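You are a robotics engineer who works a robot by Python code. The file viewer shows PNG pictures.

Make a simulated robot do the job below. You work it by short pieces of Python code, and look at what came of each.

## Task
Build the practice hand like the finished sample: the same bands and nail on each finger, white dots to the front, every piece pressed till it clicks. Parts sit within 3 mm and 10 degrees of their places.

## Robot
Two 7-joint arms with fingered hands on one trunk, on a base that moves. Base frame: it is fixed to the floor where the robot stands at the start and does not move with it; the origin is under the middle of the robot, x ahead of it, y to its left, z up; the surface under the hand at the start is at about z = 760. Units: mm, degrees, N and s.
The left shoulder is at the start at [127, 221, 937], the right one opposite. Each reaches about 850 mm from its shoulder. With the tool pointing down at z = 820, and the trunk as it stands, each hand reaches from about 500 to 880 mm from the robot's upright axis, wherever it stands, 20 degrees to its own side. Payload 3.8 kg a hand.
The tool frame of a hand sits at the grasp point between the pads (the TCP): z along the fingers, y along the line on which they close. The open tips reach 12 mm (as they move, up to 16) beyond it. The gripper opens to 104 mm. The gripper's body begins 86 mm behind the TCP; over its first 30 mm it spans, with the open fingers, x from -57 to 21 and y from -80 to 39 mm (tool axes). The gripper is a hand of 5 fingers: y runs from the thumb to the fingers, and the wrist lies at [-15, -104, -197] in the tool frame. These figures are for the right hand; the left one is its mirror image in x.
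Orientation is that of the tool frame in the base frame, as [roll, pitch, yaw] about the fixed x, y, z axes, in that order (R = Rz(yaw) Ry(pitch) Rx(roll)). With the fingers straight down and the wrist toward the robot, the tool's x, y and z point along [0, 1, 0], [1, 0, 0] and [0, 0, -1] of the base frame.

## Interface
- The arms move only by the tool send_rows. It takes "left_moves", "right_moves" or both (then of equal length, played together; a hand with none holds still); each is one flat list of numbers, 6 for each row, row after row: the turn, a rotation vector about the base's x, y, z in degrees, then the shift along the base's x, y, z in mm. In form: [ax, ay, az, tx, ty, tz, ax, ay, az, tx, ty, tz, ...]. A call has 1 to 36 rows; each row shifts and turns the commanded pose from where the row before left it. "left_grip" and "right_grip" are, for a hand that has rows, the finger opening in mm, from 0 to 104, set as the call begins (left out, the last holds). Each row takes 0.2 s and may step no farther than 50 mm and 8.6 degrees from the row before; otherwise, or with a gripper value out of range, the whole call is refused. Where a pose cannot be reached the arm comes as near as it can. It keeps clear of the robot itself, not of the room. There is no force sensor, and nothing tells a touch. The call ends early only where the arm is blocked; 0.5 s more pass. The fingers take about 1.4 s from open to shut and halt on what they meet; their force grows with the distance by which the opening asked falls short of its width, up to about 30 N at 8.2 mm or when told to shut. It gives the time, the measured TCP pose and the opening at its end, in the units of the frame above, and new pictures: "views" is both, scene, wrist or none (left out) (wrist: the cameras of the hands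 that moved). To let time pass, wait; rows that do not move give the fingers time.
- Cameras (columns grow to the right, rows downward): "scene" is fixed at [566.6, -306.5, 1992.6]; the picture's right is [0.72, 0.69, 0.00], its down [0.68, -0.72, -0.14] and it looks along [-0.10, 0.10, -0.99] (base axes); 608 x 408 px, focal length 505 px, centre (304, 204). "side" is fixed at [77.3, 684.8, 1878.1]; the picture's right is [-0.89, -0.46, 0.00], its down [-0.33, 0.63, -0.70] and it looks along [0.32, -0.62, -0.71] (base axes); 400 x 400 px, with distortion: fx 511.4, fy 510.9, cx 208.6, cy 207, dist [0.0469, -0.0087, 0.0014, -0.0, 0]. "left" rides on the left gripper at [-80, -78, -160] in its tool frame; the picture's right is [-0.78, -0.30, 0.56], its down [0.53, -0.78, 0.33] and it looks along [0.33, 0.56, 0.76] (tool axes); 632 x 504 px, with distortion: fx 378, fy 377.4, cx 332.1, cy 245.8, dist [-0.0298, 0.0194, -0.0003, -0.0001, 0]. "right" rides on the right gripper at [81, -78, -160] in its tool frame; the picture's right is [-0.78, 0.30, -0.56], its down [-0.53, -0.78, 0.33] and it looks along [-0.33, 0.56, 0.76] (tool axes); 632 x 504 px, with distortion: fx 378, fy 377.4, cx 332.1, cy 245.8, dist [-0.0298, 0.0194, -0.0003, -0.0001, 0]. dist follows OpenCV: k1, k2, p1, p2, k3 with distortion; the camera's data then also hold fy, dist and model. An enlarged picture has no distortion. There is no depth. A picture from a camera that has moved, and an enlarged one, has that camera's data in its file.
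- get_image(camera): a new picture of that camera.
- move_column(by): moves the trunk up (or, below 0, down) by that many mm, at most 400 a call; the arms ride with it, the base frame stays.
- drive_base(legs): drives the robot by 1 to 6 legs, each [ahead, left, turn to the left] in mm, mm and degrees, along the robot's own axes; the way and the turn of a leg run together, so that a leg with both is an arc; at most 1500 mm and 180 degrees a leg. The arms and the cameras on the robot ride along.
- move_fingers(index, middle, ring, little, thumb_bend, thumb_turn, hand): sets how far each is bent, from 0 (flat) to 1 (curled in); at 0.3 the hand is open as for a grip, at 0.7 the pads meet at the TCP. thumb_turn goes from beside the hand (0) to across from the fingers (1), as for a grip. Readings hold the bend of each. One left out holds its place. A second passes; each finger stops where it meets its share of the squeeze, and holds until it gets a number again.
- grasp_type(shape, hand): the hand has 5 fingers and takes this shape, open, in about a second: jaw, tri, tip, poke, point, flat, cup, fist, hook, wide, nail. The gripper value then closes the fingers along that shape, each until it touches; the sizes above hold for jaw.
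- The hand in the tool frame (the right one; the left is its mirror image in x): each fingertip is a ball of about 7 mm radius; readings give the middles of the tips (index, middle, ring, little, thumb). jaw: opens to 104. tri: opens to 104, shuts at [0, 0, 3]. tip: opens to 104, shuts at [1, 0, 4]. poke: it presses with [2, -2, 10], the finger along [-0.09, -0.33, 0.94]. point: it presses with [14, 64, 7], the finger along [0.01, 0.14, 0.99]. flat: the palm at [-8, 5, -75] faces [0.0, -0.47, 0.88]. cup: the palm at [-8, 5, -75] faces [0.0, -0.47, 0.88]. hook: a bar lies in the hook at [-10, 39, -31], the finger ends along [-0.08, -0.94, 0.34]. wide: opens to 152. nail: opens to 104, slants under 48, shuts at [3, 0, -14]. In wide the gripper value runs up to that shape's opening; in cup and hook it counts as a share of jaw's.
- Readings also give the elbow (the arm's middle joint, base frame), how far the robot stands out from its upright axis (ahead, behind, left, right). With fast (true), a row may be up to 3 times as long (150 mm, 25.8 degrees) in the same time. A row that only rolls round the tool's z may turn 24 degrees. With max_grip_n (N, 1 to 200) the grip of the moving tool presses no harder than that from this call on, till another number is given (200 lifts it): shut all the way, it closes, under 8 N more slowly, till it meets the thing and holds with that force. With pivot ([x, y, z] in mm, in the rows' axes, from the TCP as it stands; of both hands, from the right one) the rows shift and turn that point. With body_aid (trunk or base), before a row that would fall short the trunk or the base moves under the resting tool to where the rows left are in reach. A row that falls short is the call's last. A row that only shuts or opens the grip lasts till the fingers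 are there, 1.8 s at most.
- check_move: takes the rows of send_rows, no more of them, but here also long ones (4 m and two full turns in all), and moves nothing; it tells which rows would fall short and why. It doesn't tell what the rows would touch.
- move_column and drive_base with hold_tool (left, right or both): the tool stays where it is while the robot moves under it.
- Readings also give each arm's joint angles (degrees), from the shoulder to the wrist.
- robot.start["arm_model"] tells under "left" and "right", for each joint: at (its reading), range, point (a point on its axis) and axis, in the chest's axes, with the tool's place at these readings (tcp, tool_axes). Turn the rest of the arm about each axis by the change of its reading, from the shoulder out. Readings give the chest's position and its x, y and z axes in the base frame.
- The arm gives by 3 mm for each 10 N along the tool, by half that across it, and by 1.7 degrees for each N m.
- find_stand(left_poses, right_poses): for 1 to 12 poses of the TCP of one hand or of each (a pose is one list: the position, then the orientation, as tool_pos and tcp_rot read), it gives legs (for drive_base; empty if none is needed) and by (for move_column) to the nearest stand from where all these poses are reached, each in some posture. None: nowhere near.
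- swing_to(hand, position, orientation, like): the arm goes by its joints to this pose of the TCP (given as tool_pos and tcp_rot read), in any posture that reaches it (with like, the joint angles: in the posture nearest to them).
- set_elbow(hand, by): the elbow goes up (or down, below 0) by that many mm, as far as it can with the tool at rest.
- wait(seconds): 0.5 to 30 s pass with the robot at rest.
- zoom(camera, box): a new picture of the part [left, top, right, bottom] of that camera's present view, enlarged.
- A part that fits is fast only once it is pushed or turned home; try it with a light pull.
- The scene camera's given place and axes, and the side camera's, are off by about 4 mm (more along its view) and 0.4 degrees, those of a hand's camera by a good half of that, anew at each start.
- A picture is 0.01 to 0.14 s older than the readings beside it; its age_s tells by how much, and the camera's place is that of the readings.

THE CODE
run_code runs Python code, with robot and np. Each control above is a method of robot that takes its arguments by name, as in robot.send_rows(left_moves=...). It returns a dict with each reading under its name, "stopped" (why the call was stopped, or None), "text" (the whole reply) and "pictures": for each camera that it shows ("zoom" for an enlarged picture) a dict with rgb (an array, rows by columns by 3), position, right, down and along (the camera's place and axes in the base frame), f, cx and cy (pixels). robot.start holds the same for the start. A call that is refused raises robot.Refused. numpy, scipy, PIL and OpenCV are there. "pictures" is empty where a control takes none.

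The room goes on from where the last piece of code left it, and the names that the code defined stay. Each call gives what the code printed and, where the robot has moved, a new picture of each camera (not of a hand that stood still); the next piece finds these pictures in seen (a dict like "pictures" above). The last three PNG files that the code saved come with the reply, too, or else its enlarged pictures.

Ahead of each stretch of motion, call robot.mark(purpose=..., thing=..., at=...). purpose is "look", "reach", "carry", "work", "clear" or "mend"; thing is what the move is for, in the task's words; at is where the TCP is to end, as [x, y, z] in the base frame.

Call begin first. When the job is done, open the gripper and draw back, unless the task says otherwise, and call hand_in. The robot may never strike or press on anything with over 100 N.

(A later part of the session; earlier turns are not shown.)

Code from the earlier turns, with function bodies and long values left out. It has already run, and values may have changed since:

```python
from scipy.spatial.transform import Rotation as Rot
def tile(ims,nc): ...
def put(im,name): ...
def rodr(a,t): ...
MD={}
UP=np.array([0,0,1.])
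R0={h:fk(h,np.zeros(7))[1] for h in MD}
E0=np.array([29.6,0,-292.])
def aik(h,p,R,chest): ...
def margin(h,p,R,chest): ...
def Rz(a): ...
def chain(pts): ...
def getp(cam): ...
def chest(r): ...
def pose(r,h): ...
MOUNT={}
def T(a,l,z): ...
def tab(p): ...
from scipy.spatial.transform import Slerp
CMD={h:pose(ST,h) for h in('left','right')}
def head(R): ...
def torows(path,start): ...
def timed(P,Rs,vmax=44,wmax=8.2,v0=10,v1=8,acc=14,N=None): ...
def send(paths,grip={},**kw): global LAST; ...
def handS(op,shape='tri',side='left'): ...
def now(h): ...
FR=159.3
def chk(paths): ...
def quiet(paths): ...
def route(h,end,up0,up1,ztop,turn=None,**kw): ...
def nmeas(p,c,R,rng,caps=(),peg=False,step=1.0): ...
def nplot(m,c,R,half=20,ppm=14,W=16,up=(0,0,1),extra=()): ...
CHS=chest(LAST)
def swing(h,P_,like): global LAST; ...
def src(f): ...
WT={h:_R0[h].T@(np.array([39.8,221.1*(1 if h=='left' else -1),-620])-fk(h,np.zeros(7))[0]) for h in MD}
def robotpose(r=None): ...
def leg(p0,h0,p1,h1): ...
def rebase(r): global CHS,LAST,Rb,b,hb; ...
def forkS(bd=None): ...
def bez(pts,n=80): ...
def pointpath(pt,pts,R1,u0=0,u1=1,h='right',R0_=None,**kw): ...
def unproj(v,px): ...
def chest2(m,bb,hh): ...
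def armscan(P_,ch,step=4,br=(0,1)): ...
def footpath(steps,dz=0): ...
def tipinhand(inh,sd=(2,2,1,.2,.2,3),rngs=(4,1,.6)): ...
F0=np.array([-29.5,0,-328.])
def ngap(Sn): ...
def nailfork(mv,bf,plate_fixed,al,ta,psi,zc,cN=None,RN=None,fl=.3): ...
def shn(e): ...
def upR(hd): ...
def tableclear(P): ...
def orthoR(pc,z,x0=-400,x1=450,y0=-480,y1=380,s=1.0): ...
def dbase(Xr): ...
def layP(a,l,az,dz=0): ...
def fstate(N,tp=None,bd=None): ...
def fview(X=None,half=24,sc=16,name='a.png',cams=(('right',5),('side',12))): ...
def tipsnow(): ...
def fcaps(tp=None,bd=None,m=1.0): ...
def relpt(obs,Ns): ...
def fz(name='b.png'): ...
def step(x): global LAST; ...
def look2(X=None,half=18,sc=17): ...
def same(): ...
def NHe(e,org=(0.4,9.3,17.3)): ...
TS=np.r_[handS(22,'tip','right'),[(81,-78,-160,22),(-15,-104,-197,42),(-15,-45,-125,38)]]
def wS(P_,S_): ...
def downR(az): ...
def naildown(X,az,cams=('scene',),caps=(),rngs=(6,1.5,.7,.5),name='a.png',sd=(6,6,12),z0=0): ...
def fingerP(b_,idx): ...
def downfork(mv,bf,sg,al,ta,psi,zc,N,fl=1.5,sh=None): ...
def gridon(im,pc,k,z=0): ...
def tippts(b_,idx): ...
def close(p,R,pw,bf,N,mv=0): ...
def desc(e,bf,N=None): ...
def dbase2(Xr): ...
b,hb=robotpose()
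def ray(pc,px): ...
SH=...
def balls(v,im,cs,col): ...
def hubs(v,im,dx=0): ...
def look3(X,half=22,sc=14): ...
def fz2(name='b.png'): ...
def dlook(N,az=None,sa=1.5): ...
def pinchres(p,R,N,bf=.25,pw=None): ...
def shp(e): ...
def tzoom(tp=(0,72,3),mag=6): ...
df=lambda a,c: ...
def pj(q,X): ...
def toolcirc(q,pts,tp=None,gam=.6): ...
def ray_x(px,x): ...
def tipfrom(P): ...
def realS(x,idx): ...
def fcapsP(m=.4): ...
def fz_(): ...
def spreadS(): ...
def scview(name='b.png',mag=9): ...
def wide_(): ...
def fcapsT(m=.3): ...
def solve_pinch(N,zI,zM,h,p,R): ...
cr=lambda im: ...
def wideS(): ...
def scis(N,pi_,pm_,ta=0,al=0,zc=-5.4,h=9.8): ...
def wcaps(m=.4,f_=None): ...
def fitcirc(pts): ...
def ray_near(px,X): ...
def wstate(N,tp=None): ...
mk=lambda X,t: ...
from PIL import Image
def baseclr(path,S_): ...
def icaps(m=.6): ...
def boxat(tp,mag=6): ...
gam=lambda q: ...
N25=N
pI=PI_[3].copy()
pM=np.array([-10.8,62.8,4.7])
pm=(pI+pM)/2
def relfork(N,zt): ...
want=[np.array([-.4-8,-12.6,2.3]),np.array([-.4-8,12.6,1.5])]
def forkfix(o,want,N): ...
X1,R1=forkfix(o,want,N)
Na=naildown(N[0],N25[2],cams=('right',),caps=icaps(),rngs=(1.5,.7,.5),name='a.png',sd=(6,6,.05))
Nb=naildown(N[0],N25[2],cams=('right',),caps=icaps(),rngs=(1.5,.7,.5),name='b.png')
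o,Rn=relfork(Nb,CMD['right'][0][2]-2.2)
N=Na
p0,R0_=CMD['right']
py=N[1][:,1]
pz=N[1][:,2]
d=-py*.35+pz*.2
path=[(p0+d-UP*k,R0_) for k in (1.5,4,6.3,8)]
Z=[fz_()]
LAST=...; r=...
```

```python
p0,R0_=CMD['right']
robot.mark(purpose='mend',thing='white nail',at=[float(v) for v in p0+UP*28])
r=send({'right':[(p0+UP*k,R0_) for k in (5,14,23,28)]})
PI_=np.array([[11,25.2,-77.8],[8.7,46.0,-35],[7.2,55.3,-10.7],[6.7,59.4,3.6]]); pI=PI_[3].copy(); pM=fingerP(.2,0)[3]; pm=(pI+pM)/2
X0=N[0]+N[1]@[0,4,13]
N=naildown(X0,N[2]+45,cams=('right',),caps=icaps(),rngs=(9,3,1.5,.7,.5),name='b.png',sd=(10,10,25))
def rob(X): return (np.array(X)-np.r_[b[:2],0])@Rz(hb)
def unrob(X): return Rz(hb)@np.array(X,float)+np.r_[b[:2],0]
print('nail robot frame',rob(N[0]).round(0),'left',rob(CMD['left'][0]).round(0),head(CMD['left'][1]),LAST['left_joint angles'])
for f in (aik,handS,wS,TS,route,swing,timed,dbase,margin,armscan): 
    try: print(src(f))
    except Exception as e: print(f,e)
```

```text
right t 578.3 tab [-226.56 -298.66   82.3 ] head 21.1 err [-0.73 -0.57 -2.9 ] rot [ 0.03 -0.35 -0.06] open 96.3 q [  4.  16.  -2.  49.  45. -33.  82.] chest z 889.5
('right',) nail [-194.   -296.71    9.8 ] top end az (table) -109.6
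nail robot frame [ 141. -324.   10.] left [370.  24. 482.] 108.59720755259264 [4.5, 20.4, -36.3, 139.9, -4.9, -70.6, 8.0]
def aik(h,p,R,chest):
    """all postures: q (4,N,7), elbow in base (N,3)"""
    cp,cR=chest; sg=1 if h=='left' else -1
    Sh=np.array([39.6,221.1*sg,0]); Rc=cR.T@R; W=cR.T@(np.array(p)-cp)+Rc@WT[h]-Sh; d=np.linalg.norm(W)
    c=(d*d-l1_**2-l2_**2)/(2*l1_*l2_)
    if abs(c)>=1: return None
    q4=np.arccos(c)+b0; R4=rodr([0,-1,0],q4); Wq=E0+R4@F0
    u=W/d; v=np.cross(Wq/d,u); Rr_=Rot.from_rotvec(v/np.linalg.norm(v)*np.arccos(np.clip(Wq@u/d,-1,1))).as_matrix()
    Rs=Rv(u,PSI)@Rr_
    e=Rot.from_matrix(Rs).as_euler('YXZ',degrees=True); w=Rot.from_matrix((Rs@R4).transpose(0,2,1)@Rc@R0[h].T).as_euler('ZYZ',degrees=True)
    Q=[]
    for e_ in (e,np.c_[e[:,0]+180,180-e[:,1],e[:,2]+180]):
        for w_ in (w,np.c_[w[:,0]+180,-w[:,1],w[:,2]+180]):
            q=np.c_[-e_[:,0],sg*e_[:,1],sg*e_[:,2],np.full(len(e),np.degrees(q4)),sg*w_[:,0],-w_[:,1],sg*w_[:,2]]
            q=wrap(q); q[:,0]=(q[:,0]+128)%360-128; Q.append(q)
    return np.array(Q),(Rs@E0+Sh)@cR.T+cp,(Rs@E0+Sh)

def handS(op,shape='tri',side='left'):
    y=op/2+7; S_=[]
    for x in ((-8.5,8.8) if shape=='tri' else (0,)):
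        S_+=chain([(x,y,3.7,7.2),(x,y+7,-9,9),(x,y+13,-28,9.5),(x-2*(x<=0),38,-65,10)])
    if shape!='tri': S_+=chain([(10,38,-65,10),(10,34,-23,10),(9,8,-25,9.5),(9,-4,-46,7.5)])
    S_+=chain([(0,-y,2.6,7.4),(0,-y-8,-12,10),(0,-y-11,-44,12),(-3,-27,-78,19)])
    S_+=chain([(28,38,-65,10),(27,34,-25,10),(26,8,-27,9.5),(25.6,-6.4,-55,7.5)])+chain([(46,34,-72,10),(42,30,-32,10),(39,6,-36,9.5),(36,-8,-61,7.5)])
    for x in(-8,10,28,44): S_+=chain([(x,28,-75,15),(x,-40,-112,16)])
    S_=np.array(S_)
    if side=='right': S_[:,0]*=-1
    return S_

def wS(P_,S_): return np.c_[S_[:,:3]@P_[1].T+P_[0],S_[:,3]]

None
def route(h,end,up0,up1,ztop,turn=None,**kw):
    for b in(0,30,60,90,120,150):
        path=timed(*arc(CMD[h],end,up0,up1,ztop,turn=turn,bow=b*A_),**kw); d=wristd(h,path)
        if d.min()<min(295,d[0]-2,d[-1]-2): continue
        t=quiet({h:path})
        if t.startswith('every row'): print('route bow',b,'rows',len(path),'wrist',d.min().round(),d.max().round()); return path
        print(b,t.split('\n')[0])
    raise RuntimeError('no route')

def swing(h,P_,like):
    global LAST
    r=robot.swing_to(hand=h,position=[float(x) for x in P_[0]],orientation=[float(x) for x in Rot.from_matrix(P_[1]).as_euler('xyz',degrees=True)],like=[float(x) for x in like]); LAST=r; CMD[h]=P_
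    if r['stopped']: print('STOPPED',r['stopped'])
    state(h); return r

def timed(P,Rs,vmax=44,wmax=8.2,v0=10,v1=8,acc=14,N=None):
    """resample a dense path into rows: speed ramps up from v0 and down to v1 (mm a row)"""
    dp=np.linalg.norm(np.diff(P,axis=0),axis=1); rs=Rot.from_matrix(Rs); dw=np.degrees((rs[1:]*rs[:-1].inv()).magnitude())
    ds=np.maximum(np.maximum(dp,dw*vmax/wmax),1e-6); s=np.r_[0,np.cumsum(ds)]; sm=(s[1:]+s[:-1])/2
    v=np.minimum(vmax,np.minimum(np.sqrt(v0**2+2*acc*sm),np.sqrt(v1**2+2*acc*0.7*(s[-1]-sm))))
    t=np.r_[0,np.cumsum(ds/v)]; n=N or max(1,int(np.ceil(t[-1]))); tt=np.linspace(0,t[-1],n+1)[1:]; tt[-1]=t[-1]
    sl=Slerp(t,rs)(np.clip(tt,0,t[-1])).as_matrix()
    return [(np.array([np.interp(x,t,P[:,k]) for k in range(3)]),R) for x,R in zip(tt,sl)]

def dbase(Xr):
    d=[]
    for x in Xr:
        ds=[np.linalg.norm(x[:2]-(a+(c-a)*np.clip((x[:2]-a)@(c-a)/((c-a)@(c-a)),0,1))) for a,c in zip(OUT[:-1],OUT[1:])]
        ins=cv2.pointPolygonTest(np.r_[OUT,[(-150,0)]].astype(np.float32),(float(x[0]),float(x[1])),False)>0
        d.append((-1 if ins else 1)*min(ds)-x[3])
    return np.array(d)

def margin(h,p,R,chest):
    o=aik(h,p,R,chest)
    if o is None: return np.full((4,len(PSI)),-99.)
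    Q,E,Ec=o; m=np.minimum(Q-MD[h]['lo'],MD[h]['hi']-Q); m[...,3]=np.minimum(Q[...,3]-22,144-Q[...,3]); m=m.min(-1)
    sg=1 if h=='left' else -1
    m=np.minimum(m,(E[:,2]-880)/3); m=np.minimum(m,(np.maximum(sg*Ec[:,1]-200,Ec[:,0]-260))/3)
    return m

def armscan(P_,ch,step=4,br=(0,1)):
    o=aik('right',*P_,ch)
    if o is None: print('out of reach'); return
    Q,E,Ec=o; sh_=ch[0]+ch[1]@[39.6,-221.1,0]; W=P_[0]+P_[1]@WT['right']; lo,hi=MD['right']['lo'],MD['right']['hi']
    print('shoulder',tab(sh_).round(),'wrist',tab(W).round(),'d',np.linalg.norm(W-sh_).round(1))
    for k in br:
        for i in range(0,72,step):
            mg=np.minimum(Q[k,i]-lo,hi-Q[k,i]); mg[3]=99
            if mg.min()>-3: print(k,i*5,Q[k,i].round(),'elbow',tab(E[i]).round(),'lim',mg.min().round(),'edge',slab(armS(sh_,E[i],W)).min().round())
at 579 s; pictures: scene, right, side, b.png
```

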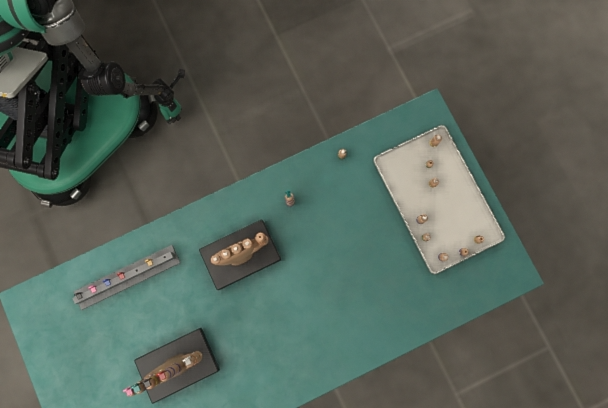

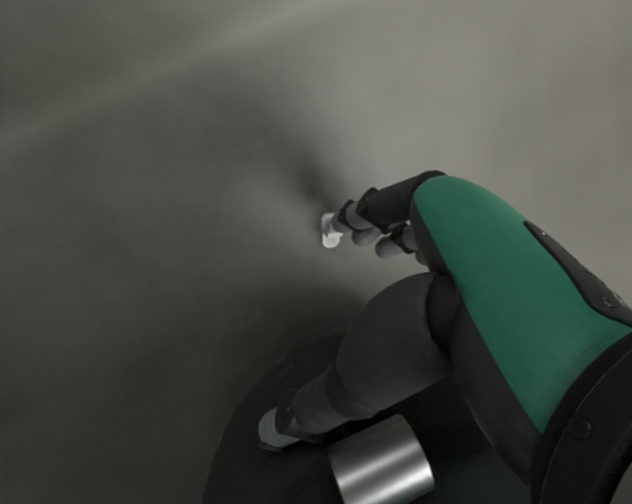

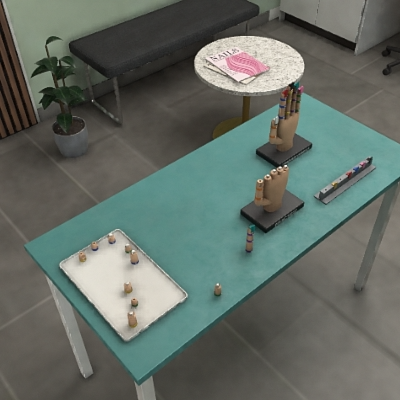

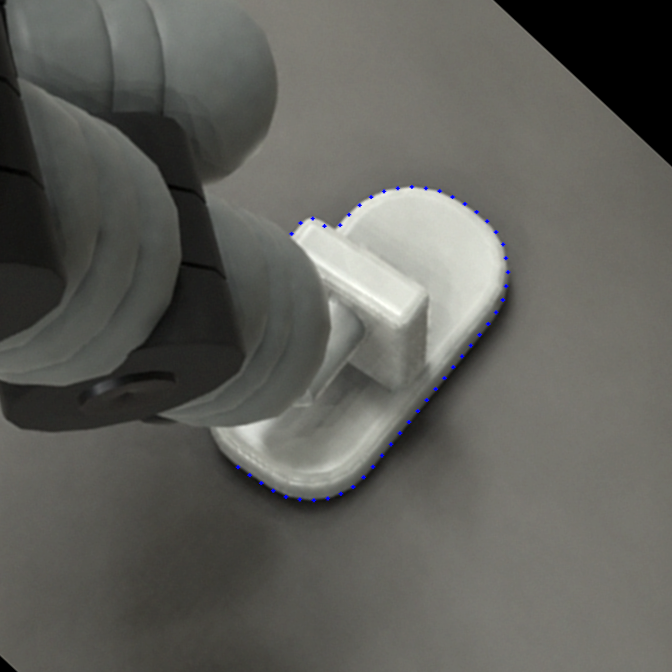

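```python
N26=N
for ta in (-15,-10,-5,0,5):
  for al in (4,8):
    p1,R1=scis(N,pI,pM,ta,al,2.2,11.5); e=solve_pinch(N,2.0,2.6,10.6,p1,R1)
    S_=forkS([.3,.15]); S_=np.r_[S_,[[6.7,-8.7,2.7,7.5],[3,-20,-15,10]]]
    print(ta,al,'head',round(head(e['R']),1),'D',round(np.linalg.norm(e['p']+e['R']@WT['right']-SH),1),'base',baseclr([(e['p'],e['R'])],S_),shp(e))
print([k for k in LAST if 'chest' in k]); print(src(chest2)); print(CHS)
print(LAST['text'][:1500])
```

```text
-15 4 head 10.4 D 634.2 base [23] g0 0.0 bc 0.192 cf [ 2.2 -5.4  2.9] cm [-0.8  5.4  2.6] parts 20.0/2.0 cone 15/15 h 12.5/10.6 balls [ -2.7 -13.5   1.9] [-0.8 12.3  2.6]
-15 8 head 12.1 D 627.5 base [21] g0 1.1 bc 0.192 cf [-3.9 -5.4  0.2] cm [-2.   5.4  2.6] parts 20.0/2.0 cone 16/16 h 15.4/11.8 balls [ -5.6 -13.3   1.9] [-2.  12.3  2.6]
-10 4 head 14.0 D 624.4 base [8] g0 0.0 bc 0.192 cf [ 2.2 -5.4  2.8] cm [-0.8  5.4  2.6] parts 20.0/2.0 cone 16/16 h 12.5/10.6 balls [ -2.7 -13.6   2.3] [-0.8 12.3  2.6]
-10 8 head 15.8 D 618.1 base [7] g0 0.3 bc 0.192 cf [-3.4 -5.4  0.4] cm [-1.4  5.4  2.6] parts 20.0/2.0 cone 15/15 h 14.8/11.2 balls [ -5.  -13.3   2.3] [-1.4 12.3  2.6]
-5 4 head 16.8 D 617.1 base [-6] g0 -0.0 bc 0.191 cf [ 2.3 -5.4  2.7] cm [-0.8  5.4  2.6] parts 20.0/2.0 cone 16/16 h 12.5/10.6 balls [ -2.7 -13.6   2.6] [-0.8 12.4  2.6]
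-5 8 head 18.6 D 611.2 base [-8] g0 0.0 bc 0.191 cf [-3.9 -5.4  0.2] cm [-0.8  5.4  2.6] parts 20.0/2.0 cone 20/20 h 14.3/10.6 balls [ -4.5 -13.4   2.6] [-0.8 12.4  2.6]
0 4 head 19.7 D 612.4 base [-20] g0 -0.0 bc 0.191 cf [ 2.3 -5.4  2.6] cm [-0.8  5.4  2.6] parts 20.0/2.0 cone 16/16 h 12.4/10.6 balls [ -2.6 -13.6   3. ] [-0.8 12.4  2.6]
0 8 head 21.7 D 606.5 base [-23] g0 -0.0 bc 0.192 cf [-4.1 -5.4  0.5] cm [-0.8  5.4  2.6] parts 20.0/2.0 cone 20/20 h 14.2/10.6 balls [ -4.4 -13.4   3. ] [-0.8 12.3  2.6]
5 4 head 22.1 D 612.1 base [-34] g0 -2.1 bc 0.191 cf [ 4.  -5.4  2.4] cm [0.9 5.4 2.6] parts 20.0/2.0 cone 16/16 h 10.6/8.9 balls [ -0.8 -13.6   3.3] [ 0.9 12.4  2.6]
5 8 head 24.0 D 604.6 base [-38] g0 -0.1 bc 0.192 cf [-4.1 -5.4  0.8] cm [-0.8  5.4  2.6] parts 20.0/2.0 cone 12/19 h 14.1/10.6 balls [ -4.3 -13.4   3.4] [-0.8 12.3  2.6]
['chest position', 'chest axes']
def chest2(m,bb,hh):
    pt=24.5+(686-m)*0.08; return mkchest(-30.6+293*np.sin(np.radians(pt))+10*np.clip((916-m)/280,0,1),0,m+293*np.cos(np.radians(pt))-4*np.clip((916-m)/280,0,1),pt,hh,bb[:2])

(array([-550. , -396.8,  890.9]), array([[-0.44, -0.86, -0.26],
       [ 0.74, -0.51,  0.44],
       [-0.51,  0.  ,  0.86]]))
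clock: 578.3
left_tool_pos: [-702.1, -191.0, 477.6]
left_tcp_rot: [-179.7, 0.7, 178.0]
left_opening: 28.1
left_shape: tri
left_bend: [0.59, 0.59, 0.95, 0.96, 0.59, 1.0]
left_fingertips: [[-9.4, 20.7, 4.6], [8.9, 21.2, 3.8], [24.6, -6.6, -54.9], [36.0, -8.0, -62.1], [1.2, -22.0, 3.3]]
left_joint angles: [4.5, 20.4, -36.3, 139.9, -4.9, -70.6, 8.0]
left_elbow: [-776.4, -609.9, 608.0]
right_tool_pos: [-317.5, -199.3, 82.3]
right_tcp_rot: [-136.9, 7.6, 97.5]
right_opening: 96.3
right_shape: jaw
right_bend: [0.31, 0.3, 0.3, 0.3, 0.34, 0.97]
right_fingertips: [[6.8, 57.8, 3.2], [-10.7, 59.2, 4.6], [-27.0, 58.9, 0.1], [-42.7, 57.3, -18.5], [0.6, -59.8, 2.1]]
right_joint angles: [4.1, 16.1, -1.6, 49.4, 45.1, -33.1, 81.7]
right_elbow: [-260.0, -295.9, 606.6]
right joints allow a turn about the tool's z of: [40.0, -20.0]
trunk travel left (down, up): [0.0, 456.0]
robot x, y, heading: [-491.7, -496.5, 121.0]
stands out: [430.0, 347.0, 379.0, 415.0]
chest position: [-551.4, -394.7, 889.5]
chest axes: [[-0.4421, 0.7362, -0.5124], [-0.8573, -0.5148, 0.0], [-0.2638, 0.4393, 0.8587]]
at 579 s; pictures: none, as the robot has not moved
```

```python
CHS=chest(LAST); chR=(rob(CHS[0]),Rz(hb).T@CHS[1]); print(chR[0])
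POCK=np.array([10,42,-40.])
def cradleR(psi,tilt=0):
    z=np.array([np.cos(np.radians(psi)),np.sin(np.radians(psi)),0]); y=-UP; x=np.cross(y,z); R=np.c_[x,y,z]
    return R@Rot.from_euler('x',tilt,degrees=True).as_matrix()
qL=np.array(LAST['left_joint angles'])
res=[]
for H in ((380,-170,200),(380,-120,180),(400,-170,230),(420,-120,220),(360,-200,230)):
  for psi in (-45,-60,-75,-90):
    for tilt in (0,10,20):
        R=cradleR(psi,tilt); p=np.array(H)-R@POCK; o=aik('left',p,R,chR)
        if o is None: continue
        Q,E,Ec=o; m=np.minimum(Q-MD['left']['lo'],MD['left']['hi']-Q); m[...,3]=np.minimum(Q[...,3]-25,144-Q[...,3]); m=m.min(-1); m=np.minimum(m,(E[:,0]-230)/3)
        k,i=np.unravel_index(m.argmax(),m.shape); W=p+R@WT['left']
        res.append((round(m[k,i]),H,psi,tilt,Q[k,i].round().tolist(),E[i].round().tolist(),W.round().tolist(),round(float(np.degrees(np.arccos(-(R@[0,.66,.75])[2]))))))
for x in sorted(res,key=lambda x:-x[0])[:25]: print(x)
print(MD['left']['lo'],MD['left']['hi'])
```

```text
[118.14  -1.22 889.5 ]
(28, (420, -120, 220), -75, 0, [69.0, 6.0, -119.0, 53.0, -109.0, -13.0, -17.0], [320.0, 222.0, 629.0], [374.0, 31.0, 367.0], 49)
(27, (420, -120, 220), -60, 0, [66.0, 5.0, -119.0, 57.0, -62.0, -23.0, -55.0], [310.0, 220.0, 622.0], [337.0, 14.0, 367.0], 49)
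(24, (400, -170, 230), -75, 0, [64.0, 1.0, -112.0, 52.0, -95.0, -9.0, -36.0], [303.0, 198.0, 619.0], [354.0, -19.0, 377.0], 49)
(24, (420, -120, 220), -45, 0, [65.0, 1.0, -123.0, 56.0, -44.0, -38.0, -60.0], [303.0, 200.0, 618.0], [305.0, -12.0, 367.0], 49)
(22, (400, -170, 230), -60, 0, [63.0, -1.0, -117.0, 54.0, -53.0, -24.0, -66.0], [297.0, 189.0, 616.0], [317.0, -36.0, 377.0], 49)
(22, (420, -120, 220), -60, 10, [64.0, 3.0, -124.0, 48.0, -85.0, -34.0, -29.0], [297.0, 209.0, 614.0], [326.0, 34.0, 337.0], 59)
(20, (420, -120, 220), -90, 0, [60.0, 6.0, -94.0, 45.0, 143.0, -23.0, 61.0], [294.0, 220.0, 612.0], [415.0, 37.0, 367.0], 49)
(20, (360, -200, 230), -75, 0, [62.0, -3.0, -116.0, 51.0, -71.0, -12.0, -58.0], [292.0, 177.0, 615.0], [314.0, -49.0, 377.0], 49)
(20, (360, -200, 230), -90, 0, [61.0, -3.0, -106.0, 46.0, -23.0, 11.0, -123.0], [289.0, 176.0, 613.0], [355.0, -43.0, 377.0], 49)
(19, (400, -170, 230), -60, 10, [63.0, -4.0, -126.0, 46.0, -75.0, -34.0, -37.0], [291.0, 175.0, 614.0], [306.0, -16.0, 347.0], 59)
(19, (400, -170, 230), -90, 0, [60.0, 0.0, -97.0, 44.0, 141.0, -17.0, 66.0], [292.0, 192.0, 613.0], [395.0, -13.0, 377.0], 49)
(19, (420, -120, 220), -45, 10, [62.0, -2.0, -128.0, 48.0, -60.0, -45.0, -42.0], [286.0, 188.0, 610.0], [289.0, 4.0, 337.0], 59)
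(18, (400, -170, 230), -75, 10, [61.0, -0.0, -113.0, 43.0, -127.0, -23.0, -5.0], [288.0, 191.0, 610.0], [349.0, 3.0, 347.0], 59)
(18, (420, -120, 220), -75, 10, [61.0, 5.0, -110.0, 43.0, -140.0, -26.0, 5.0], [290.0, 219.0, 610.0], [369.0, 53.0, 337.0], 59)
(17, (380, -120, 180), -60, 0, [61.0, -2.0, -128.0, 43.0, -71.0, -28.0, -39.0], [281.0, 184.0, 608.0], [297.0, 14.0, 327.0], 49)
(17, (400, -170, 230), -45, 0, [62.0, -6.0, -120.0, 52.0, -40.0, -38.0, -66.0], [286.0, 166.0, 614.0], [285.0, -62.0, 377.0], 49)
(17, (360, -200, 230), -60, 0, [61.0, -6.0, -120.0, 52.0, -48.0, -28.0, -69.0], [282.0, 163.0, 612.0], [277.0, -66.0, 377.0], 49)
(17, (360, -200, 230), -75, 10, [60.0, -5.0, -121.0, 43.0, -106.0, -25.0, -20.0], [281.0, 169.0, 610.0], [309.0, -27.0, 347.0], 59)
(16, (380, -170, 200), -60, 0, [60.0, -7.0, -125.0, 42.0, -62.0, -26.0, -49.0], [279.0, 158.0, 612.0], [297.0, -36.0, 347.0], 49)
(15, (380, -170, 200), -75, 0, [58.0, -4.0, -112.0, 40.0, -121.0, -12.0, -13.0], [277.0, 173.0, 608.0], [334.0, -19.0, 347.0], 49)
(15, (380, -120, 180), -75, 0, [58.0, 1.0, -114.0, 40.0, -128.0, -17.0, -5.0], [276.0, 198.0, 604.0], [334.0, 31.0, 327.0], 49)
(14, (400, -170, 230), -45, 10, [60.0, -9.0, -130.0, 44.0, -54.0, -46.0, -45.0], [274.0, 150.0, 611.0], [269.0, -46.0, 347.0], 59)
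(14, (360, -200, 230), -60, 10, [60.0, -9.0, -130.0, 44.0, -68.0, -37.0, -42.0], [273.0, 151.0, 611.0], [266.0, -46.0, 347.0], 59)
(12, (380, -120, 180), -45, 0, [58.0, -7.0, -132.0, 41.0, -49.0, -39.0, -47.0], [267.0, 163.0, 605.0], [265.0, -12.0, 327.0], 49)
(11, (360, -200, 230), -45, 0, [58.0, -12.0, -124.0, 48.0, -38.0, -42.0, -66.0], [266.0, 137.0, 611.0], [245.0, -92.0, 377.0], 49)
[ -66.  -23. -147.    2. -164. -115. -172.] [170. 147. 147. 144. 164. 115. 172.]
at 579 s; pictures: none, as the robot has not moved
```

```python
def hookS():
    S_=[]
    for x,k in ((-10,.95),(10,1),(29,.95),(46,.85)):
        m=np.array([x,25,-77]); S_+=chain([(*m,10),(*(m+k*np.array([0,39,33])),9.5),(*(m+k*np.array([0,27,58])),8.5),(*(m+k*np.array([0,12,65])),7.2)])
    S_+=chain([(-3,-27,-78,19),(-30,5,-65,13),(-50,40,-38,8)])
    for x in(-8,10,28,44): S_+=chain([(x,24,-80,15),(x,-40,-118,17)])
    S_+=chain([(15,-45,-125,38),(15,-104,-197,42)])+[(-81,-78,-160,25)]
    return np.array(S_)
HK=hookS(); FS=np.r_[forkS([.3,.21])[:-1],[[81,-78,-160,25],[6.7,-8.7,2.7,7.5],[3,-20,-15,10]]]
FS=FS[~((FS[:,1]>0)&(FS[:,1]<20)&(FS[:,0]>0)&(FS[:,2]>-20)&(FS[:,2]<-5))]
def hh(PL,PR):
    A1=wS(PL,HK); B1=wS(PR,FS); D=np.linalg.norm(A1[:,None,:3]-B1[None,:,:3],axis=2)-A1[:,3:]-B1[:,3][None]; i,j=np.unravel_index(D.argmin(),D.shape); return D[i,j],HK[i,:3].round(),FS[j,:3].round()
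hN=125+FR-180; bN=N[0]*[1,1,0]-Rz(hN)@[256,-281,0]; print(tab(bN),leg(np.r_[b[:2],0],hb,bN,hN))
SHN=bN+Rz(hN)@rob(SH)
b_old,hb_old=b.copy(),hb
opts={}
for ta in (-8,-4,0,4):
  for al in (4,6,8):
    p1,R1=scis(N,pI,pM,ta,al,2.2,11.5); e=solve_pinch(N,2.0,2.6,10.6,p1,R1); opts[ta,al]=e
    d=dbase2(np.c_[(FS[:,:3]@e['R'].T+e['p']-bN)@Rz(hN),FS[:,3]]).min()
    print(ta,al,'head',round(head(e['R']),1),'D',round(np.linalg.norm(e['p']+e['R']@WT['right']-SHN),1),'base',round(d),shp(e)[:95])
Rp=Rz(hN).T@opts[0,6]['R']
NP_=pm+[0,2,8]
for H in ((380,-170,220),(400,-170,230)):
  for psi in (-45,-60,-75,-90,-105):
    R=cradleR(psi,0); PL=(np.array(H)-R@POCK,R); o=[]
    for yaw in (0,20,40):
        RR=Rz(yaw)@Rp; PR=(np.array(H)+UP*12-RR@NP_,RR); c_=hh(PL,PR); o.append((yaw,round(c_[0]),c_[1].tolist(),c_[2].tolist()))
    print(H,psi,o)
```

```text
[-277.35 -667.59    0.  ] [-26.174403114667182, 15.07148359005278, -16.69999999999999]
-8 4 head 15.3 D 636.0 base 47 g0 -0.0 bc 0.192 cf [ 2.3 -5.4  2.7] cm [-0.8  5.4  2.6] parts 20.0/2.0 cone 16/16 h 12.5/10.6 
-8 6 head 16.2 D 631.7 base 45 g0 0.0 bc 0.192 cf [-3.1 -5.4  0. ] cm [-0.8  5.4  2.6] parts 20.0/2.0 cone 18/18 h 13.3/10.6 b
-8 8 head 16.7 D 627.6 base 43 g0 0.0 bc 0.191 cf [-4.  -5.4  0. ] cm [-1.   5.4  2.6] parts 20.0/2.0 cone 20/20 h 14.4/10.8 b
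-4 4 head 17.4 D 630.5 base 39 g0 0.0 bc 0.191 cf [ 2.3 -5.4  2.7] cm [-0.8  5.4  2.6] parts 20.0/2.0 cone 16/16 h 12.5/10.6 b
-4 6 head 18.6 D 626.1 base 37 g0 -0.0 bc 0.192 cf [ 1.7 -5.4  2.7] cm [-0.8  5.4  2.6] parts 20.0/2.0 cone 13/13 h 13.3/10.6 
-4 8 head 19.2 D 622.1 base 34 g0 0.0 bc 0.191 cf [-4.  -5.4  0.3] cm [-0.8  5.4  2.6] parts 20.0/2.0 cone 20/20 h 14.3/10.6 b
0 4 head 19.7 D 626.7 base 31 g0 -0.0 bc 0.191 cf [ 2.3 -5.4  2.6] cm [-0.8  5.4  2.6] parts 20.0/2.0 cone 16/16 h 12.4/10.6 
0 6 head 20.8 D 622.2 base 28 g0 0.0 bc 0.192 cf [ 1.7 -5.4  2.6] cm [-0.8  5.4  2.6] parts 20.0/2.0 cone 13/13 h 13.3/10.6 b
0 8 head 21.7 D 618.2 base 25 g0 -0.0 bc 0.192 cf [-4.1 -5.4  0.5] cm [-0.8  5.4  2.6] parts 20.0/2.0 cone 20/20 h 14.2/10.6 
4 4 head 21.7 D 626.3 base 20 g0 -0.7 bc 0.191 cf [ 4.2 -5.4  2.5] cm [1.1 5.4 2.6] parts 20.0/2.0 cone 16/16 h 10.5/8.7 ball
4 6 head 22.8 D 620.0 base 18 g0 -0.0 bc 0.192 cf [ 1.7 -5.4  2.5] cm [-0.8  5.4  2.6] parts 20.0/2.0 cone 13/13 h 13.2/10.6 
4 8 head 23.5 D 616.0 base 15 g0 -0.1 bc 0.192 cf [-4.1 -5.4  0.8] cm [-0.8  5.4  2.6] parts 20.0/2.0 cone 13/19 h 14.1/10.6 
(380, -170, 220) -45 [(0, -13, [-3.0, -27.0, -78.0], [-26.0, 15.0, -27.0]), (20, -16, [-3.0, -27.0, -78.0], [-26.0, 8.0, -27.0]), (40, -12, [-5.0, -24.0, -77.0], [4.0, -2.0, -19.0])]
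(380, -170, 220) -60 [(0, -16, [-3.0, -27.0, -78.0], [-26.0, 8.0, -27.0]), (20, -11, [-3.0, -27.0, -78.0], [-26.0, 8.0, -27.0]), (40, -21, [-8.0, -16.0, -104.0], [7.0, -9.0, 3.0])]
(380, -170, 220) -75 [(0, -13, [-3.0, -27.0, -78.0], [-26.0, 8.0, -27.0]), (20, -20, [-8.0, -13.0, -102.0], [7.0, -9.0, 3.0]), (40, -27, [15.0, -45.0, -125.0], [3.0, -20.0, -15.0])]
(380, -170, 220) -90 [(0, -15, [-8.0, -13.0, -102.0], [7.0, -9.0, 3.0]), (20, -25, [15.0, -45.0, -125.0], [3.0, -20.0, -15.0]), (40, -22, [28.0, -16.0, -104.0], [7.0, -9.0, 3.0])]
(380, -170, 220) -105 [(0, -21, [15.0, -45.0, -125.0], [3.0, -20.0, -15.0]), (20, -25, [15.0, -45.0, -125.0], [3.0, -20.0, -15.0]), (40, -17, [44.0, -13.0, -102.0], [7.0, -9.0, 3.0])]
(400, -170, 230) -45 [(0, -13, [-3.0, -27.0, -78.0], [-26.0, 15.0, -27.0]), (20, -16, [-3.0, -27.0, -78.0], [-26.0, 8.0, -27.0]), (40, -12, [-5.0, -24.0, -77.0], [4.0, -2.0, -19.0])]
(400, -170, 230) -60 [(0, -16, [-3.0, -27.0, -78.0], [-26.0, 8.0, -27.0]), (20, -11, [-3.0, -27.0, -78.0], [-26.0, 8.0, -27.0]), (40, -21, [-8.0, -16.0, -104.0], [7.0, -9.0, 3.0])]
(400, -170, 230) -75 [(0, -13, [-3.0, -27.0, -78.0], [-26.0, 8.0, -27.0]), (20, -20, [-8.0, -13.0, -102.0], [7.0, -9.0, 3.0]), (40, -27, [15.0, -45.0, -125.0], [3.0, -20.0, -15.0])]
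(400, -170, 230) -90 [(0, -15, [-8.0, -13.0, -102.0], [7.0, -9.0, 3.0]), (20, -25, [15.0, -45.0, -125.0], [3.0, -20.0, -15.0]), (40, -22, [28.0, -16.0, -104.0], [7.0, -9.0, 3.0])]
(400, -170, 230) -105 [(0, -21, [15.0, -45.0, -125.0], [3.0, -20.0, -15.0]), (20, -25, [15.0, -45.0, -125.0], [3.0, -20.0, -15.0]), (40, -17, [44.0, -13.0, -102.0], [7.0, -9.0, 3.0])]
at 579 s; pictures: none, as the robot has not moved
```

```python
Rp=Rz(hN).T@opts[0,8]['R']
def armok(h,p,R):
    o=aik(h,p,R,chR)
    if o is None: return -99,None,None
    Q,E,Ec=o; m=np.minimum(Q-MD[h]['lo'],MD[h]['hi']-Q); m[...,3]=np.minimum(Q[...,3]-25,144-Q[...,3]); m=m.min(-1); sg=1 if h=='left' else -1
    m=np.minimum(m,(np.maximum(sg*E[:,1]-200,E[:,0]-260))/2); m[2:]=-99
    k,i=np.unravel_index(m.argmax(),m.shape); return m[k,i],Q[k,i].round(),E[i].round()
res=[]
for psi in (-30,-45,-60,-75,-90):
  for tilt in (0,15,30):
    R=cradleR(psi,tilt); H=np.array([400,-150,250.]); PL=(H-R@POCK,R); mL=armok('left',*PL)
    best=[]
    for yaw in (-20,0,20,40,60):
      for tp in (0,15,30,45):
        for tr in (-15,0,15):
            RR=Rz(yaw)@Rp; ax=np.cross(UP,RR[:,1]); ax/=np.linalg.norm(ax); RR=Rot.from_rotvec(ax*np.radians(tp)).as_matrix()@Rot.from_rotvec(np.cross(UP,ax)*np.radians(tr)).as_matrix()@RR
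            PR=(H+UP*14-RR@NP_,RR); c_=hh(PL,PR); ang=np.degrees(Rot.from_matrix(RR@Rp.T).magnitude()); best.append((min(c_[0],12)-ang*.12,round(c_[0]),round(ang),yaw,tp,tr,c_[1].tolist(),c_[2].tolist()))
    best.sort(key=lambda x:-x[0]); print(psi,tilt,'left margin',round(mL[0]),mL[1],mL[2],best[0][1:])
```

```text
-30 0 left margin 17 [  64.   -6. -125.   59.  -27.  -56.  -64.] [297. 164. 620.] (11, 21, 0, 15, 15, [-10.0, 36.0, -15.0], [6.0, 59.0, 3.0])
-30 15 left margin 5 [  60.  -13. -139.   46.  -38.  -65.  -44.] [270. 135. 614.] (8, 0, 0, 0, 0, [-10.0, 36.0, -15.0], [6.0, 59.0, 3.0])
-30 30 left margin -99 None None (6, 15, 0, 0, -15, [-10.0, 36.0, -15.0], [6.0, 59.0, 3.0])
-45 0 left margin 23 [  66.    0. -122.   64.  -36.  -43.  -69.] [309. 196. 622.] (11, 28, -20, 15, 15, [-10.0, 36.0, -15.0], [6.0, 59.0, 3.0])
-45 15 left margin 15 [  63.   -4. -132.   53.  -57.  -53.  -44.] [290. 178. 613.] (9, 0, 0, 0, 0, [-3.0, -27.0, -78.0], [-26.0, 15.0, -27.0])
-45 30 left margin -20 [  51.  -19. -166.   19.  -48.  -68.  -17.] [219. 118. 602.] (4, 0, 0, 0, 0, [-10.0, 36.0, -15.0], [6.0, 59.0, 3.0])
-60 0 left margin 28 [  68.    5. -118.   66.  -46.  -27.  -72.] [316. 220. 626.] (11, 28, -20, 15, 15, [29.0, 36.0, -15.0], [-11.0, 75.0, -11.0])
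-60 15 left margin 19 [  66.    1. -128.   55.  -77.  -41.  -36.] [304. 204. 619.] (6, 0, 0, 0, 0, [-3.0, -27.0, -78.0], [-26.0, 8.0, -27.0])
-60 30 left margin -4 [  56.  -11. -147.   26.  -82.  -62.  -11.] [252. 149. 603.] (7, 25, -20, 0, -15, [29.0, 36.0, -15.0], [-11.0, 75.0, -6.0])
-75 0 left margin 30 [  68.    8. -114.   63.  -69.  -10.  -61.] [320. 232. 629.] (9, 28, -20, 15, 15, [29.0, 36.0, -15.0], [-11.0, 75.0, -8.0])
-75 15 left margin 23 [  67.    4. -124.   51. -111.  -32.  -13.] [312. 214. 623.] (7, 20, -20, 0, 0, [-3.0, -27.0, -78.0], [-26.0, 8.0, -27.0])
-75 30 left margin -99 None None (1, 0, 0, 0, 0, [29.0, 36.0, -15.0], [-11.0, 75.0, -3.0])
-90 0 left margin 30 [  68.    7. -108.   57.  -23.   11. -119.] [322. 228. 630.] (3, 28, -20, 15, 15, [-13.0, -15.0, -73.0], [7.0, -9.0, 3.0])
-90 15 left margin 17 [  70.    0. -128.   42. -141.  -36.   15.] [322. 197. 631.] (6, 25, -20, 0, 15, [-20.0, -7.0, -70.0], [7.0, -9.0, 3.0])
-90 30 left margin -99 None None (2, 25, -20, 0, 15, [29.0, 36.0, -15.0], [-11.0, 75.0, -3.0])
at 579 s; pictures: none, as the robot has not moved
```

```python
bN=N[0]*[1,1,0]-Rz(hN)@[248,-274,0]; lg=leg(np.r_[b[:2],0],hb,bN,hN); print(lg)
pn=CMD['right'][0]; robot.mark(purpose='mend',thing='white nail',at=[float(v) for v in bN+Rz(hN)@rob(pn)])
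r=robot.drive_base(legs=[lg]); rebase(r); SH=CHS[0]+CHS[1]@[39.6,-221.1,0]; print('nail',rob(N[0]),'SH',rob(SH))
chR=(rob(CHS[0]),Rz(hb).T@CHS[1])
HR=np.array([400,-150,245.]); RLr=cradleR(-45,13); PL=(unrob(HR-RLr@POCK),Rz(hb)@RLr); print(armok('left',HR-RLr@POCK,RLr))
t=robot.check_move(left_moves=torows([PL],CMD['left']))['text']; print(t)
```

```text
[-19.251264918812772, 6.955230899031146, -16.69999999999999]
robot [-273.2 -661.8    0. ] rel heading 125.2 chest [-516.8, -402.9, 888.8] [-0.2129, 0.8317, -0.5128] [0.0, 456.0] stopped None
left t 581.3 tab [-508.76 -368.31  478.5 ] head 92.0 err [0. 0. 0.] rot [0. 0. 0.] open 28.1 q [  4.  20. -36. 140.  -5. -71.   8.] chest z 888.8
right t 581.3 tab [-124.06 -348.12   82.2 ] head 4.6 err [0. 0. 0.] rot [0. 0. 0.] open 96.3 q [  4.  16.  -2.  49.  46. -33.  81.] chest z 888.8
nail [ 252.67 -275.17    9.8 ] SH [ 156.08 -224.7   868.5 ]
(np.float64(15.160471933439794), array([  63.,   -4., -132.,   54.,  -55.,  -52.,  -46.]), array([296., 177., 613.]))
left hand would fall short: row 1 (row 1: the arm would meet the robot's body; short by 13.0 mm and 8.0 degrees; another posture of the arm reaches the last pose; with body_aid the robot looks for a place from which the rows are in reach)
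left fingertips at the last pose, as now bent (base frame): [[-441.0, -55.0, 275.0], [-425.0, -64.0, 275.0], [-444.0, -127.0, 289.0], [-438.0, -139.0, 289.0], [-438.0, -69.0, 317.0]]
at 582 s; pictures: scene, right, left, side
```

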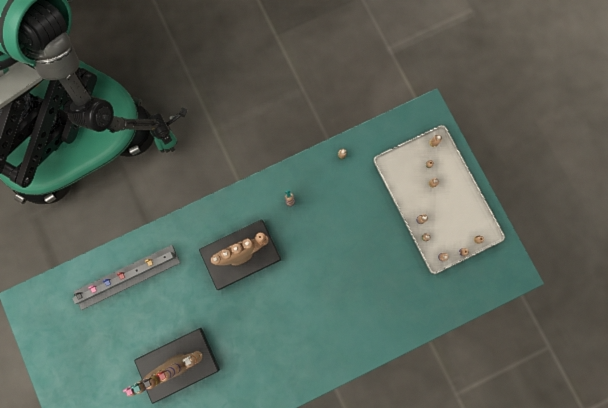

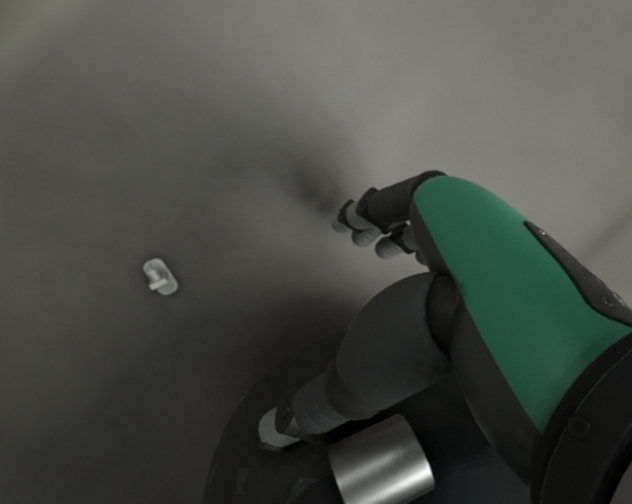

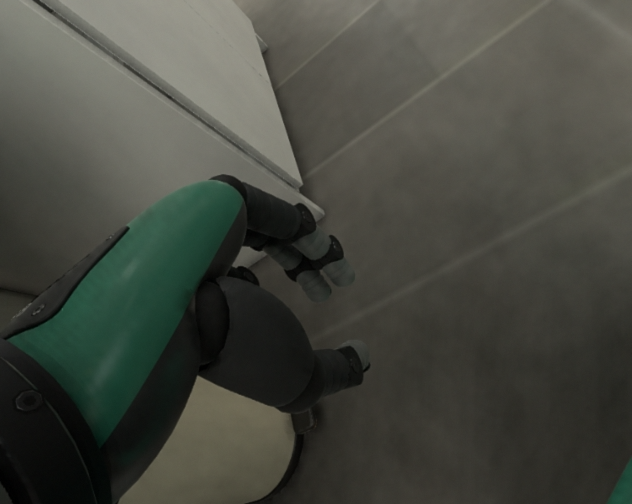

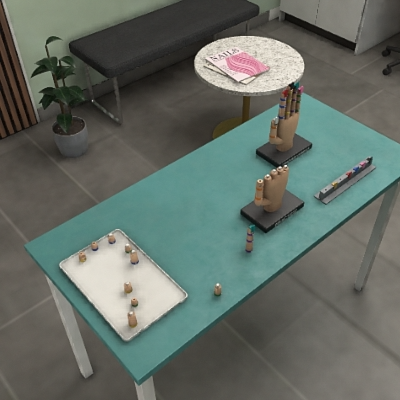

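```python
SH=unrob((T(-263.85,-371.03,870.6)-np.r_[b_old[:2],0])@Rz(hb_old)); print(rob(SH))
q=seen['left']
for px in ((298,440),(285,485),(310,415),(322,215),(300,185),(265,55)):
    o_,d_=unproj(q,np.array(px,float)); X=o_+d_*(-o_[2]/d_[2]); print(px,'robot',rob(X).round(),'tab',tab(X).round())
def fkarm(h,q):
    sg=1 if h=='left' else -1
    Rs=Rot.from_euler('YXZ',[-q[0],sg*q[1],sg*q[2]],degrees=True).as_matrix(); R4=rodr([0,-1,0],np.radians(q[3])); Rw=Rot.from_euler('ZYZ',[sg*q[4],-q[5],sg*q[6]],degrees=True).as_matrix()
    Sh=np.array([39.6,221.1*sg,0]); E=Sh+Rs@E0; W=E+Rs@R4@F0; R=Rs@R4@Rw@R0[h]; f=lambda X:chR[0]+chR[1]@X
    return f(E),f(W),f(W-R@WT[h]),chR[1]@R
q1=np.array([63.,-4,-132,54,-55,-52,-46]); q0=np.array(LAST['left_joint angles'])
for t in np.linspace(0,1,7): print([x.round() for x in fkarm('left',q0+(q1-q0)*t)[:3]])
print(rob(CMD['left'][0]),rob(PL[0]))
```

```text
[ 149.58 -222.45  870.6 ]
(298, 440) robot [637. 331.   0.] tab [-911. -331.    0.]
(285, 485) robot [615. 407.   0.] tab [-961. -394.    0.]
(310, 415) robot [641. 280.   0.] tab [-871. -299.    0.]
(322, 215) robot [874. -78.   0.] tab [-713.   97.    0.]
(300, 185) robot [ 992. -123.    0.] tab [-745.  220.    0.]
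(265, 55) robot [1472. -487.    0.] tab [-723.  822.    0.]
[array([ 54., 303., 607.]), array([298.,  92., 675.]), array([375.,  20., 478.])]
[array([ 93., 277., 588.]), array([286.,  14., 632.]), array([363., -51., 432.])]
[array([133., 252., 578.]), array([253., -54., 591.]), array([ 344., -112.,  396.])]
[array([175., 230., 576.]), array([210., -96., 541.]), array([ 331., -154.,  363.])]
[array([216., 209., 581.]), array([ 181., -101.,  477.]), array([ 335., -174.,  332.])]
[array([256., 191., 594.]), array([193., -73., 407.]), array([ 364., -176.,  306.])]
[array([294., 175., 613.]), array([262., -24., 352.]), array([ 423., -168.,  295.])]
[375.6  23.3 478.5] [ 427.95 -163.81  294.92]
at 582 s; pictures: none, as the robot has not moved
```

```python
robot.mark(purpose='mend',thing='white nail',at=[float(v) for v in PL[0]])
r=swing('left',PL,q1)
r=robot.grasp_type(shape='hook',hand='left'); LAST=r; print(r['left_fingertips'],r['left_bend'],r['left_opening'],rob(r['left_elbow']))
```

```text
Traceback (most recent call last):
  File "code481", line 2, in <module>
    r=swing('left',PL,q1)
  File "code84", line 7, in swing
    r=robot.swing_to(hand=h,position=[float(x) for x in P_[0]],orientation=[float(x) for x in Rot.from_matrix(P_[1]).as_euler('xyz',degrees=True)],like=[float(x) for x in like]); LAST=r; CMD[h]=P_
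Refused: it found no way there; nothing moved
at 583 s; pictures: scene, side
```

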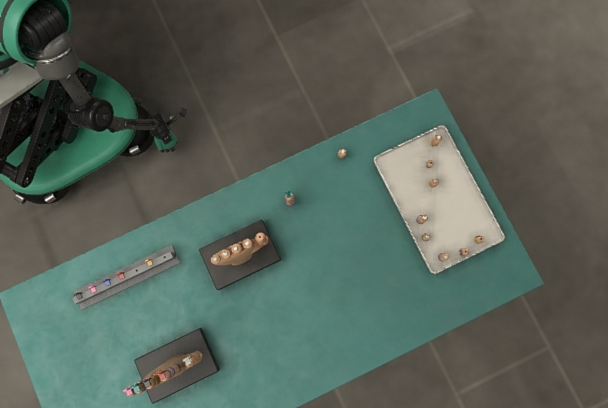

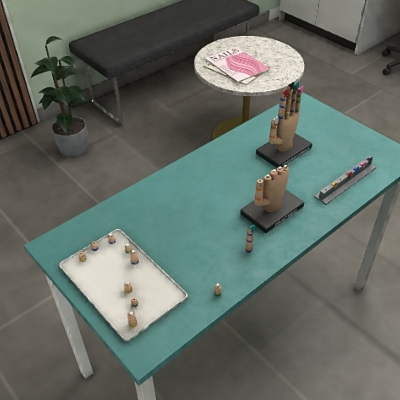

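```python
def cradlepose(H,psi,tilt):
    R=cradleR(psi,tilt); return unrob(np.array(H,float)-R@POCK),Rz(hb)@R
def lpath(P1,via):
    s=CMD['left']; W0=s[0]+s[1]@WT['left']; W1=P1[0]+P1[1]@WT['left']
    X=bez([W0,(W0+W1)/2+Rz(hb)@np.array(via,float),W1]); u=np.linspace(0,1,len(X)); Rs=Slerp([0,1],Rot.from_matrix([s[1],P1[1]]))(u).as_matrix()
    return timed(X-Rs@WT['left'],Rs)
for H,psi,tilt in (((400,-150,245),-45,13),((440,-150,260),-45,13),((440,-130,250),-60,13),((460,-130,270),-45,13),((440,-130,250),-60,5),((480,-120,290),-45,15)):
    P1=cradlepose(H,psi,tilt); path=lpath(P1,(120,60,0)); t=quiet({'left':path}); print(H,psi,tilt,len(path),round(np.degrees(Rot.from_matrix(P1[1]@CMD['left'][1].T).magnitude())),t.split('\n')[0][:230])
```

```text
(400, -150, 245) -45 13 24 172 left hand would fall short: row 19, 20, 21, 22, 23, 24 (row 19: the arm would meet the robot's body; short by 5.0 mm and 4.0 degrees; another posture of the arm reaches the last pose; with body_aid the robot looks for a place from
(440, -150, 260) -45 13 24 172 left hand would fall short: row 20, 21, 22, 23, 24 (row 20: the arm would meet the robot's body; short by 10.0 mm and 7.0 degrees; another posture of the arm reaches the last pose; with body_aid the robot looks for a place from wh
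(440, -130, 250) -60 13 23 163 every row is in reach
(460, -130, 270) -45 13 24 172 left hand would fall short: row 20, 21, 22, 23, 24 (row 20: the arm would meet the robot's body; short by 4.0 mm and 3.0 degrees; another posture of the arm reaches the last pose; with body_aid the robot looks for a place from whi
(440, -130, 250) -60 5 23 161 every row is in reach
(480, -120, 290) -45 15 24 172 every row is in reach
at 586 s; pictures: scene, side
```

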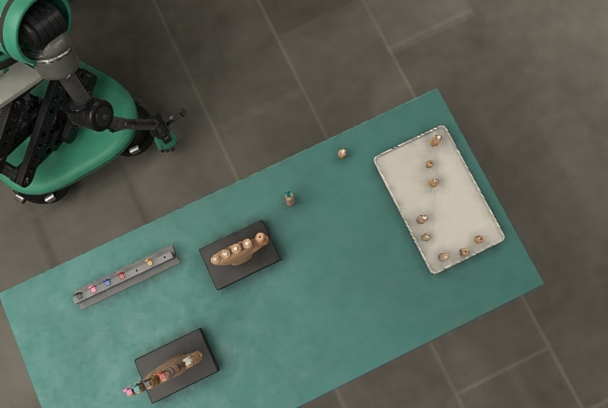

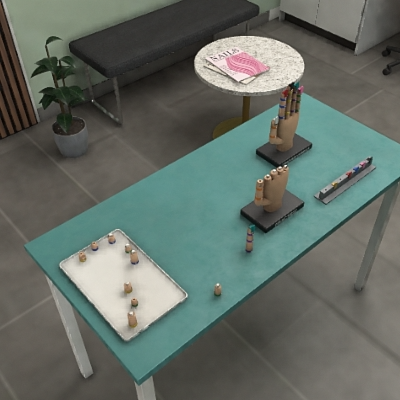

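```python
HR=np.array([440,-130,250.]); PL=cradlepose(HR,-60,13); path=lpath(PL,(120,60,0))
amin=min(min(tab(x)[0]-r_ for x,r_ in zip(wS(P_,HK)[::6,:3],HK[::6,3])) for P_ in path); zmin=min(wS(P_,HK)[:,2].min() for P_ in path)
print('a min',amin,'z min',zmin,'to right hand',min(hh(P_,CMD['right'])[0] for P_ in path))
if amin>-650 and zmin>100:
    robot.mark(purpose='mend',thing='white nail',at=[float(v) for v in PL[0]])
    r=send({'left':path})
    r=robot.grasp_type(shape='hook',hand='left'); LAST=r; print(r['left_fingertips'],r['left_bend'],r['left_opening'],rob(r['left_elbow']))
```

```text
a min -603.7722825546995 z min 227.66405435734933 to right hand 255.63359461911978
STOPPED: stopped in row 1 (left hand): the arm was blocked; the commanded pose is now the measured one 
  turn about the tool's z of: [260.0, -20.0]
trunk travel left (down, up): [0.0, 457.0]
robot x, y, heading: [-486.6, -518.9, 104.2]
stands out: [429.0, 361.0, 429.0, 415.0]
chest position: [-517.5, -403.5, 888.8]
chest axes: [[-0.215, 0.8309, -0.5131], [-0.9682, -0.2501, 0.0007], [-0.1278, 0.497, 0.8583]]
stopped in row 1 (left hand): the arm was blocked; the commanded pose is now the measured one
left t 587.7 tab [-505.82 -369.02  477.6 ] head 92.2 err [ -88.51 -172.7   177.68] rot [ 26.15 125.38 -99.64] open 28.1 q [ 16.  32. -46. 140.  -2. -72.  24.] chest z 888.8
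[[-8.0, 34.3, -16.3], [9.4, 37.6, -9.3], [27.5, 33.2, -12.7], [47.0, 24.8, -27.8], [-48.9, 48.6, -43.2]] [0.58, 0.51, 0.55, 0.62, 0.77, 0.17] 39.9 [111.72 357.31 614.  ]
at 590 s; pictures: scene, left, side
```

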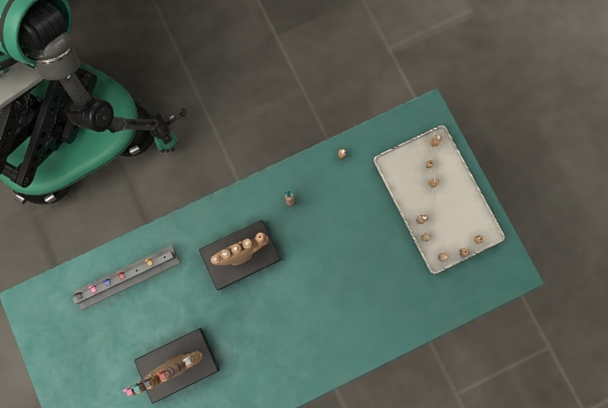

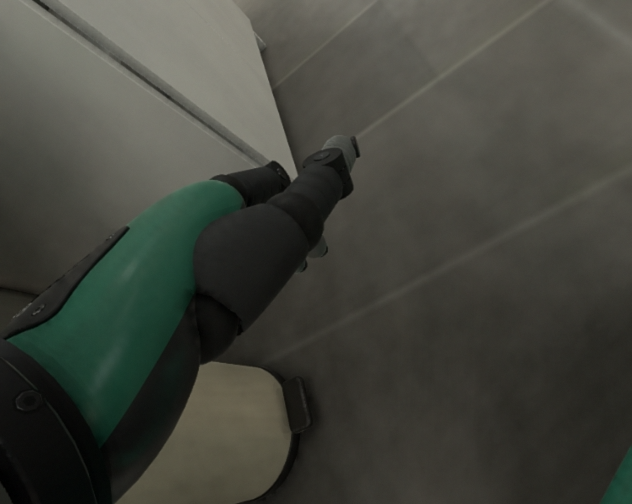

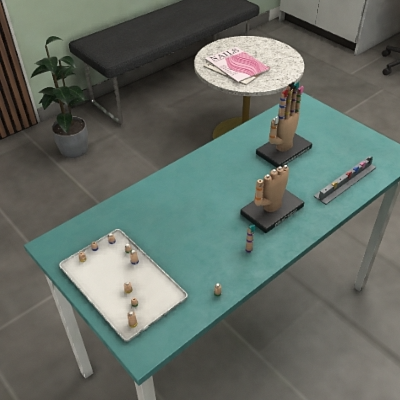

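```python
r=LAST; CMD['left']=pose(r,'left'); print('base',tab(robotpose(r)[0]),robotpose(r)[1]+180-FR,'elbow',tab(np.array(r['left_elbow'])))
camL=MOUNT['left']; look=camL[1][:,2]; print(camL[0],look)
tgt=np.array([100,560,450.]); res=[]
for q5 in range(-160,161,10):
  for q6 in range(-100,101,10):
    for q7 in range(-160,161,10):
        q=np.array([10,20,-36,128,q5,q6,q7]); E,W,P,R=fkarm('left',q); c_=P+R@camL[0]; d=tgt-c_; d/=np.linalg.norm(d); ang=np.degrees(np.arccos(d@(R@look)))
        if ang<22 and P[0]>280: res.append((np.abs(q-np.array(r['left_joint angles']))[4:].max(),round(ang),q.tolist(),P.round().tolist(),c_.round().tolist(),tab(unrob(P)).round().tolist()))
for x in sorted(res)[:12]: print(x)
```

```text
base [-271.64 -657.46    0.  ] 124.89999999999998 elbow [-629.58 -776.47  614.  ]
[ -80.9  -77.7 -159.1] [0.33 0.55 0.76]
at 590 s; pictures: none, as the robot has not moved
```

```python
q=getp('right'); g=q['rgb'].astype(float).mean(2); w=g[250:305,135:190]; m=w>w.mean()+1.2*w.std(); ys,xs=np.nonzero(m); print('nail px',xs.mean()+135,ys.mean()+250)
Image.fromarray(q['rgb']).save('a.png'); print(LAST['right_tool_pos'],CMD['right'][0])
res=[]
for arm in ([10,20,-36,128],[20,15,-25,110],[30,10,-20,95],[25,10,0,100],[30,10,-45,90]):
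 for q5 in range(-160,161,20):
  for q6 in range(-100,101,20):
    for q7 in range(-160,161,20):
        q=np.array(arm+[q5,q6,q7]); E,W,P,R=fkarm('left',q); c_=P+R@camL[0]; d=tgt-c_; d/=np.linalg.norm(d); ang=np.degrees(np.arccos(d@(R@look)))
        if ang<28 and tab(unrob(P))[0]>-620: res.append((np.abs(q-np.array(r['left_joint angles']))[4:].max(),round(ang),q.tolist(),P.round().tolist(),c_.round().tolist(),tab(unrob(P)).round().tolist()))
for x in sorted(res)[:14]: print(x)
```

```text
nail px 158.40650406504065 276.0142276422764
[-239.1, -281.7, 82.3] [-239.1 -281.8   82.2]
at 592 s; pictures: a.png
```

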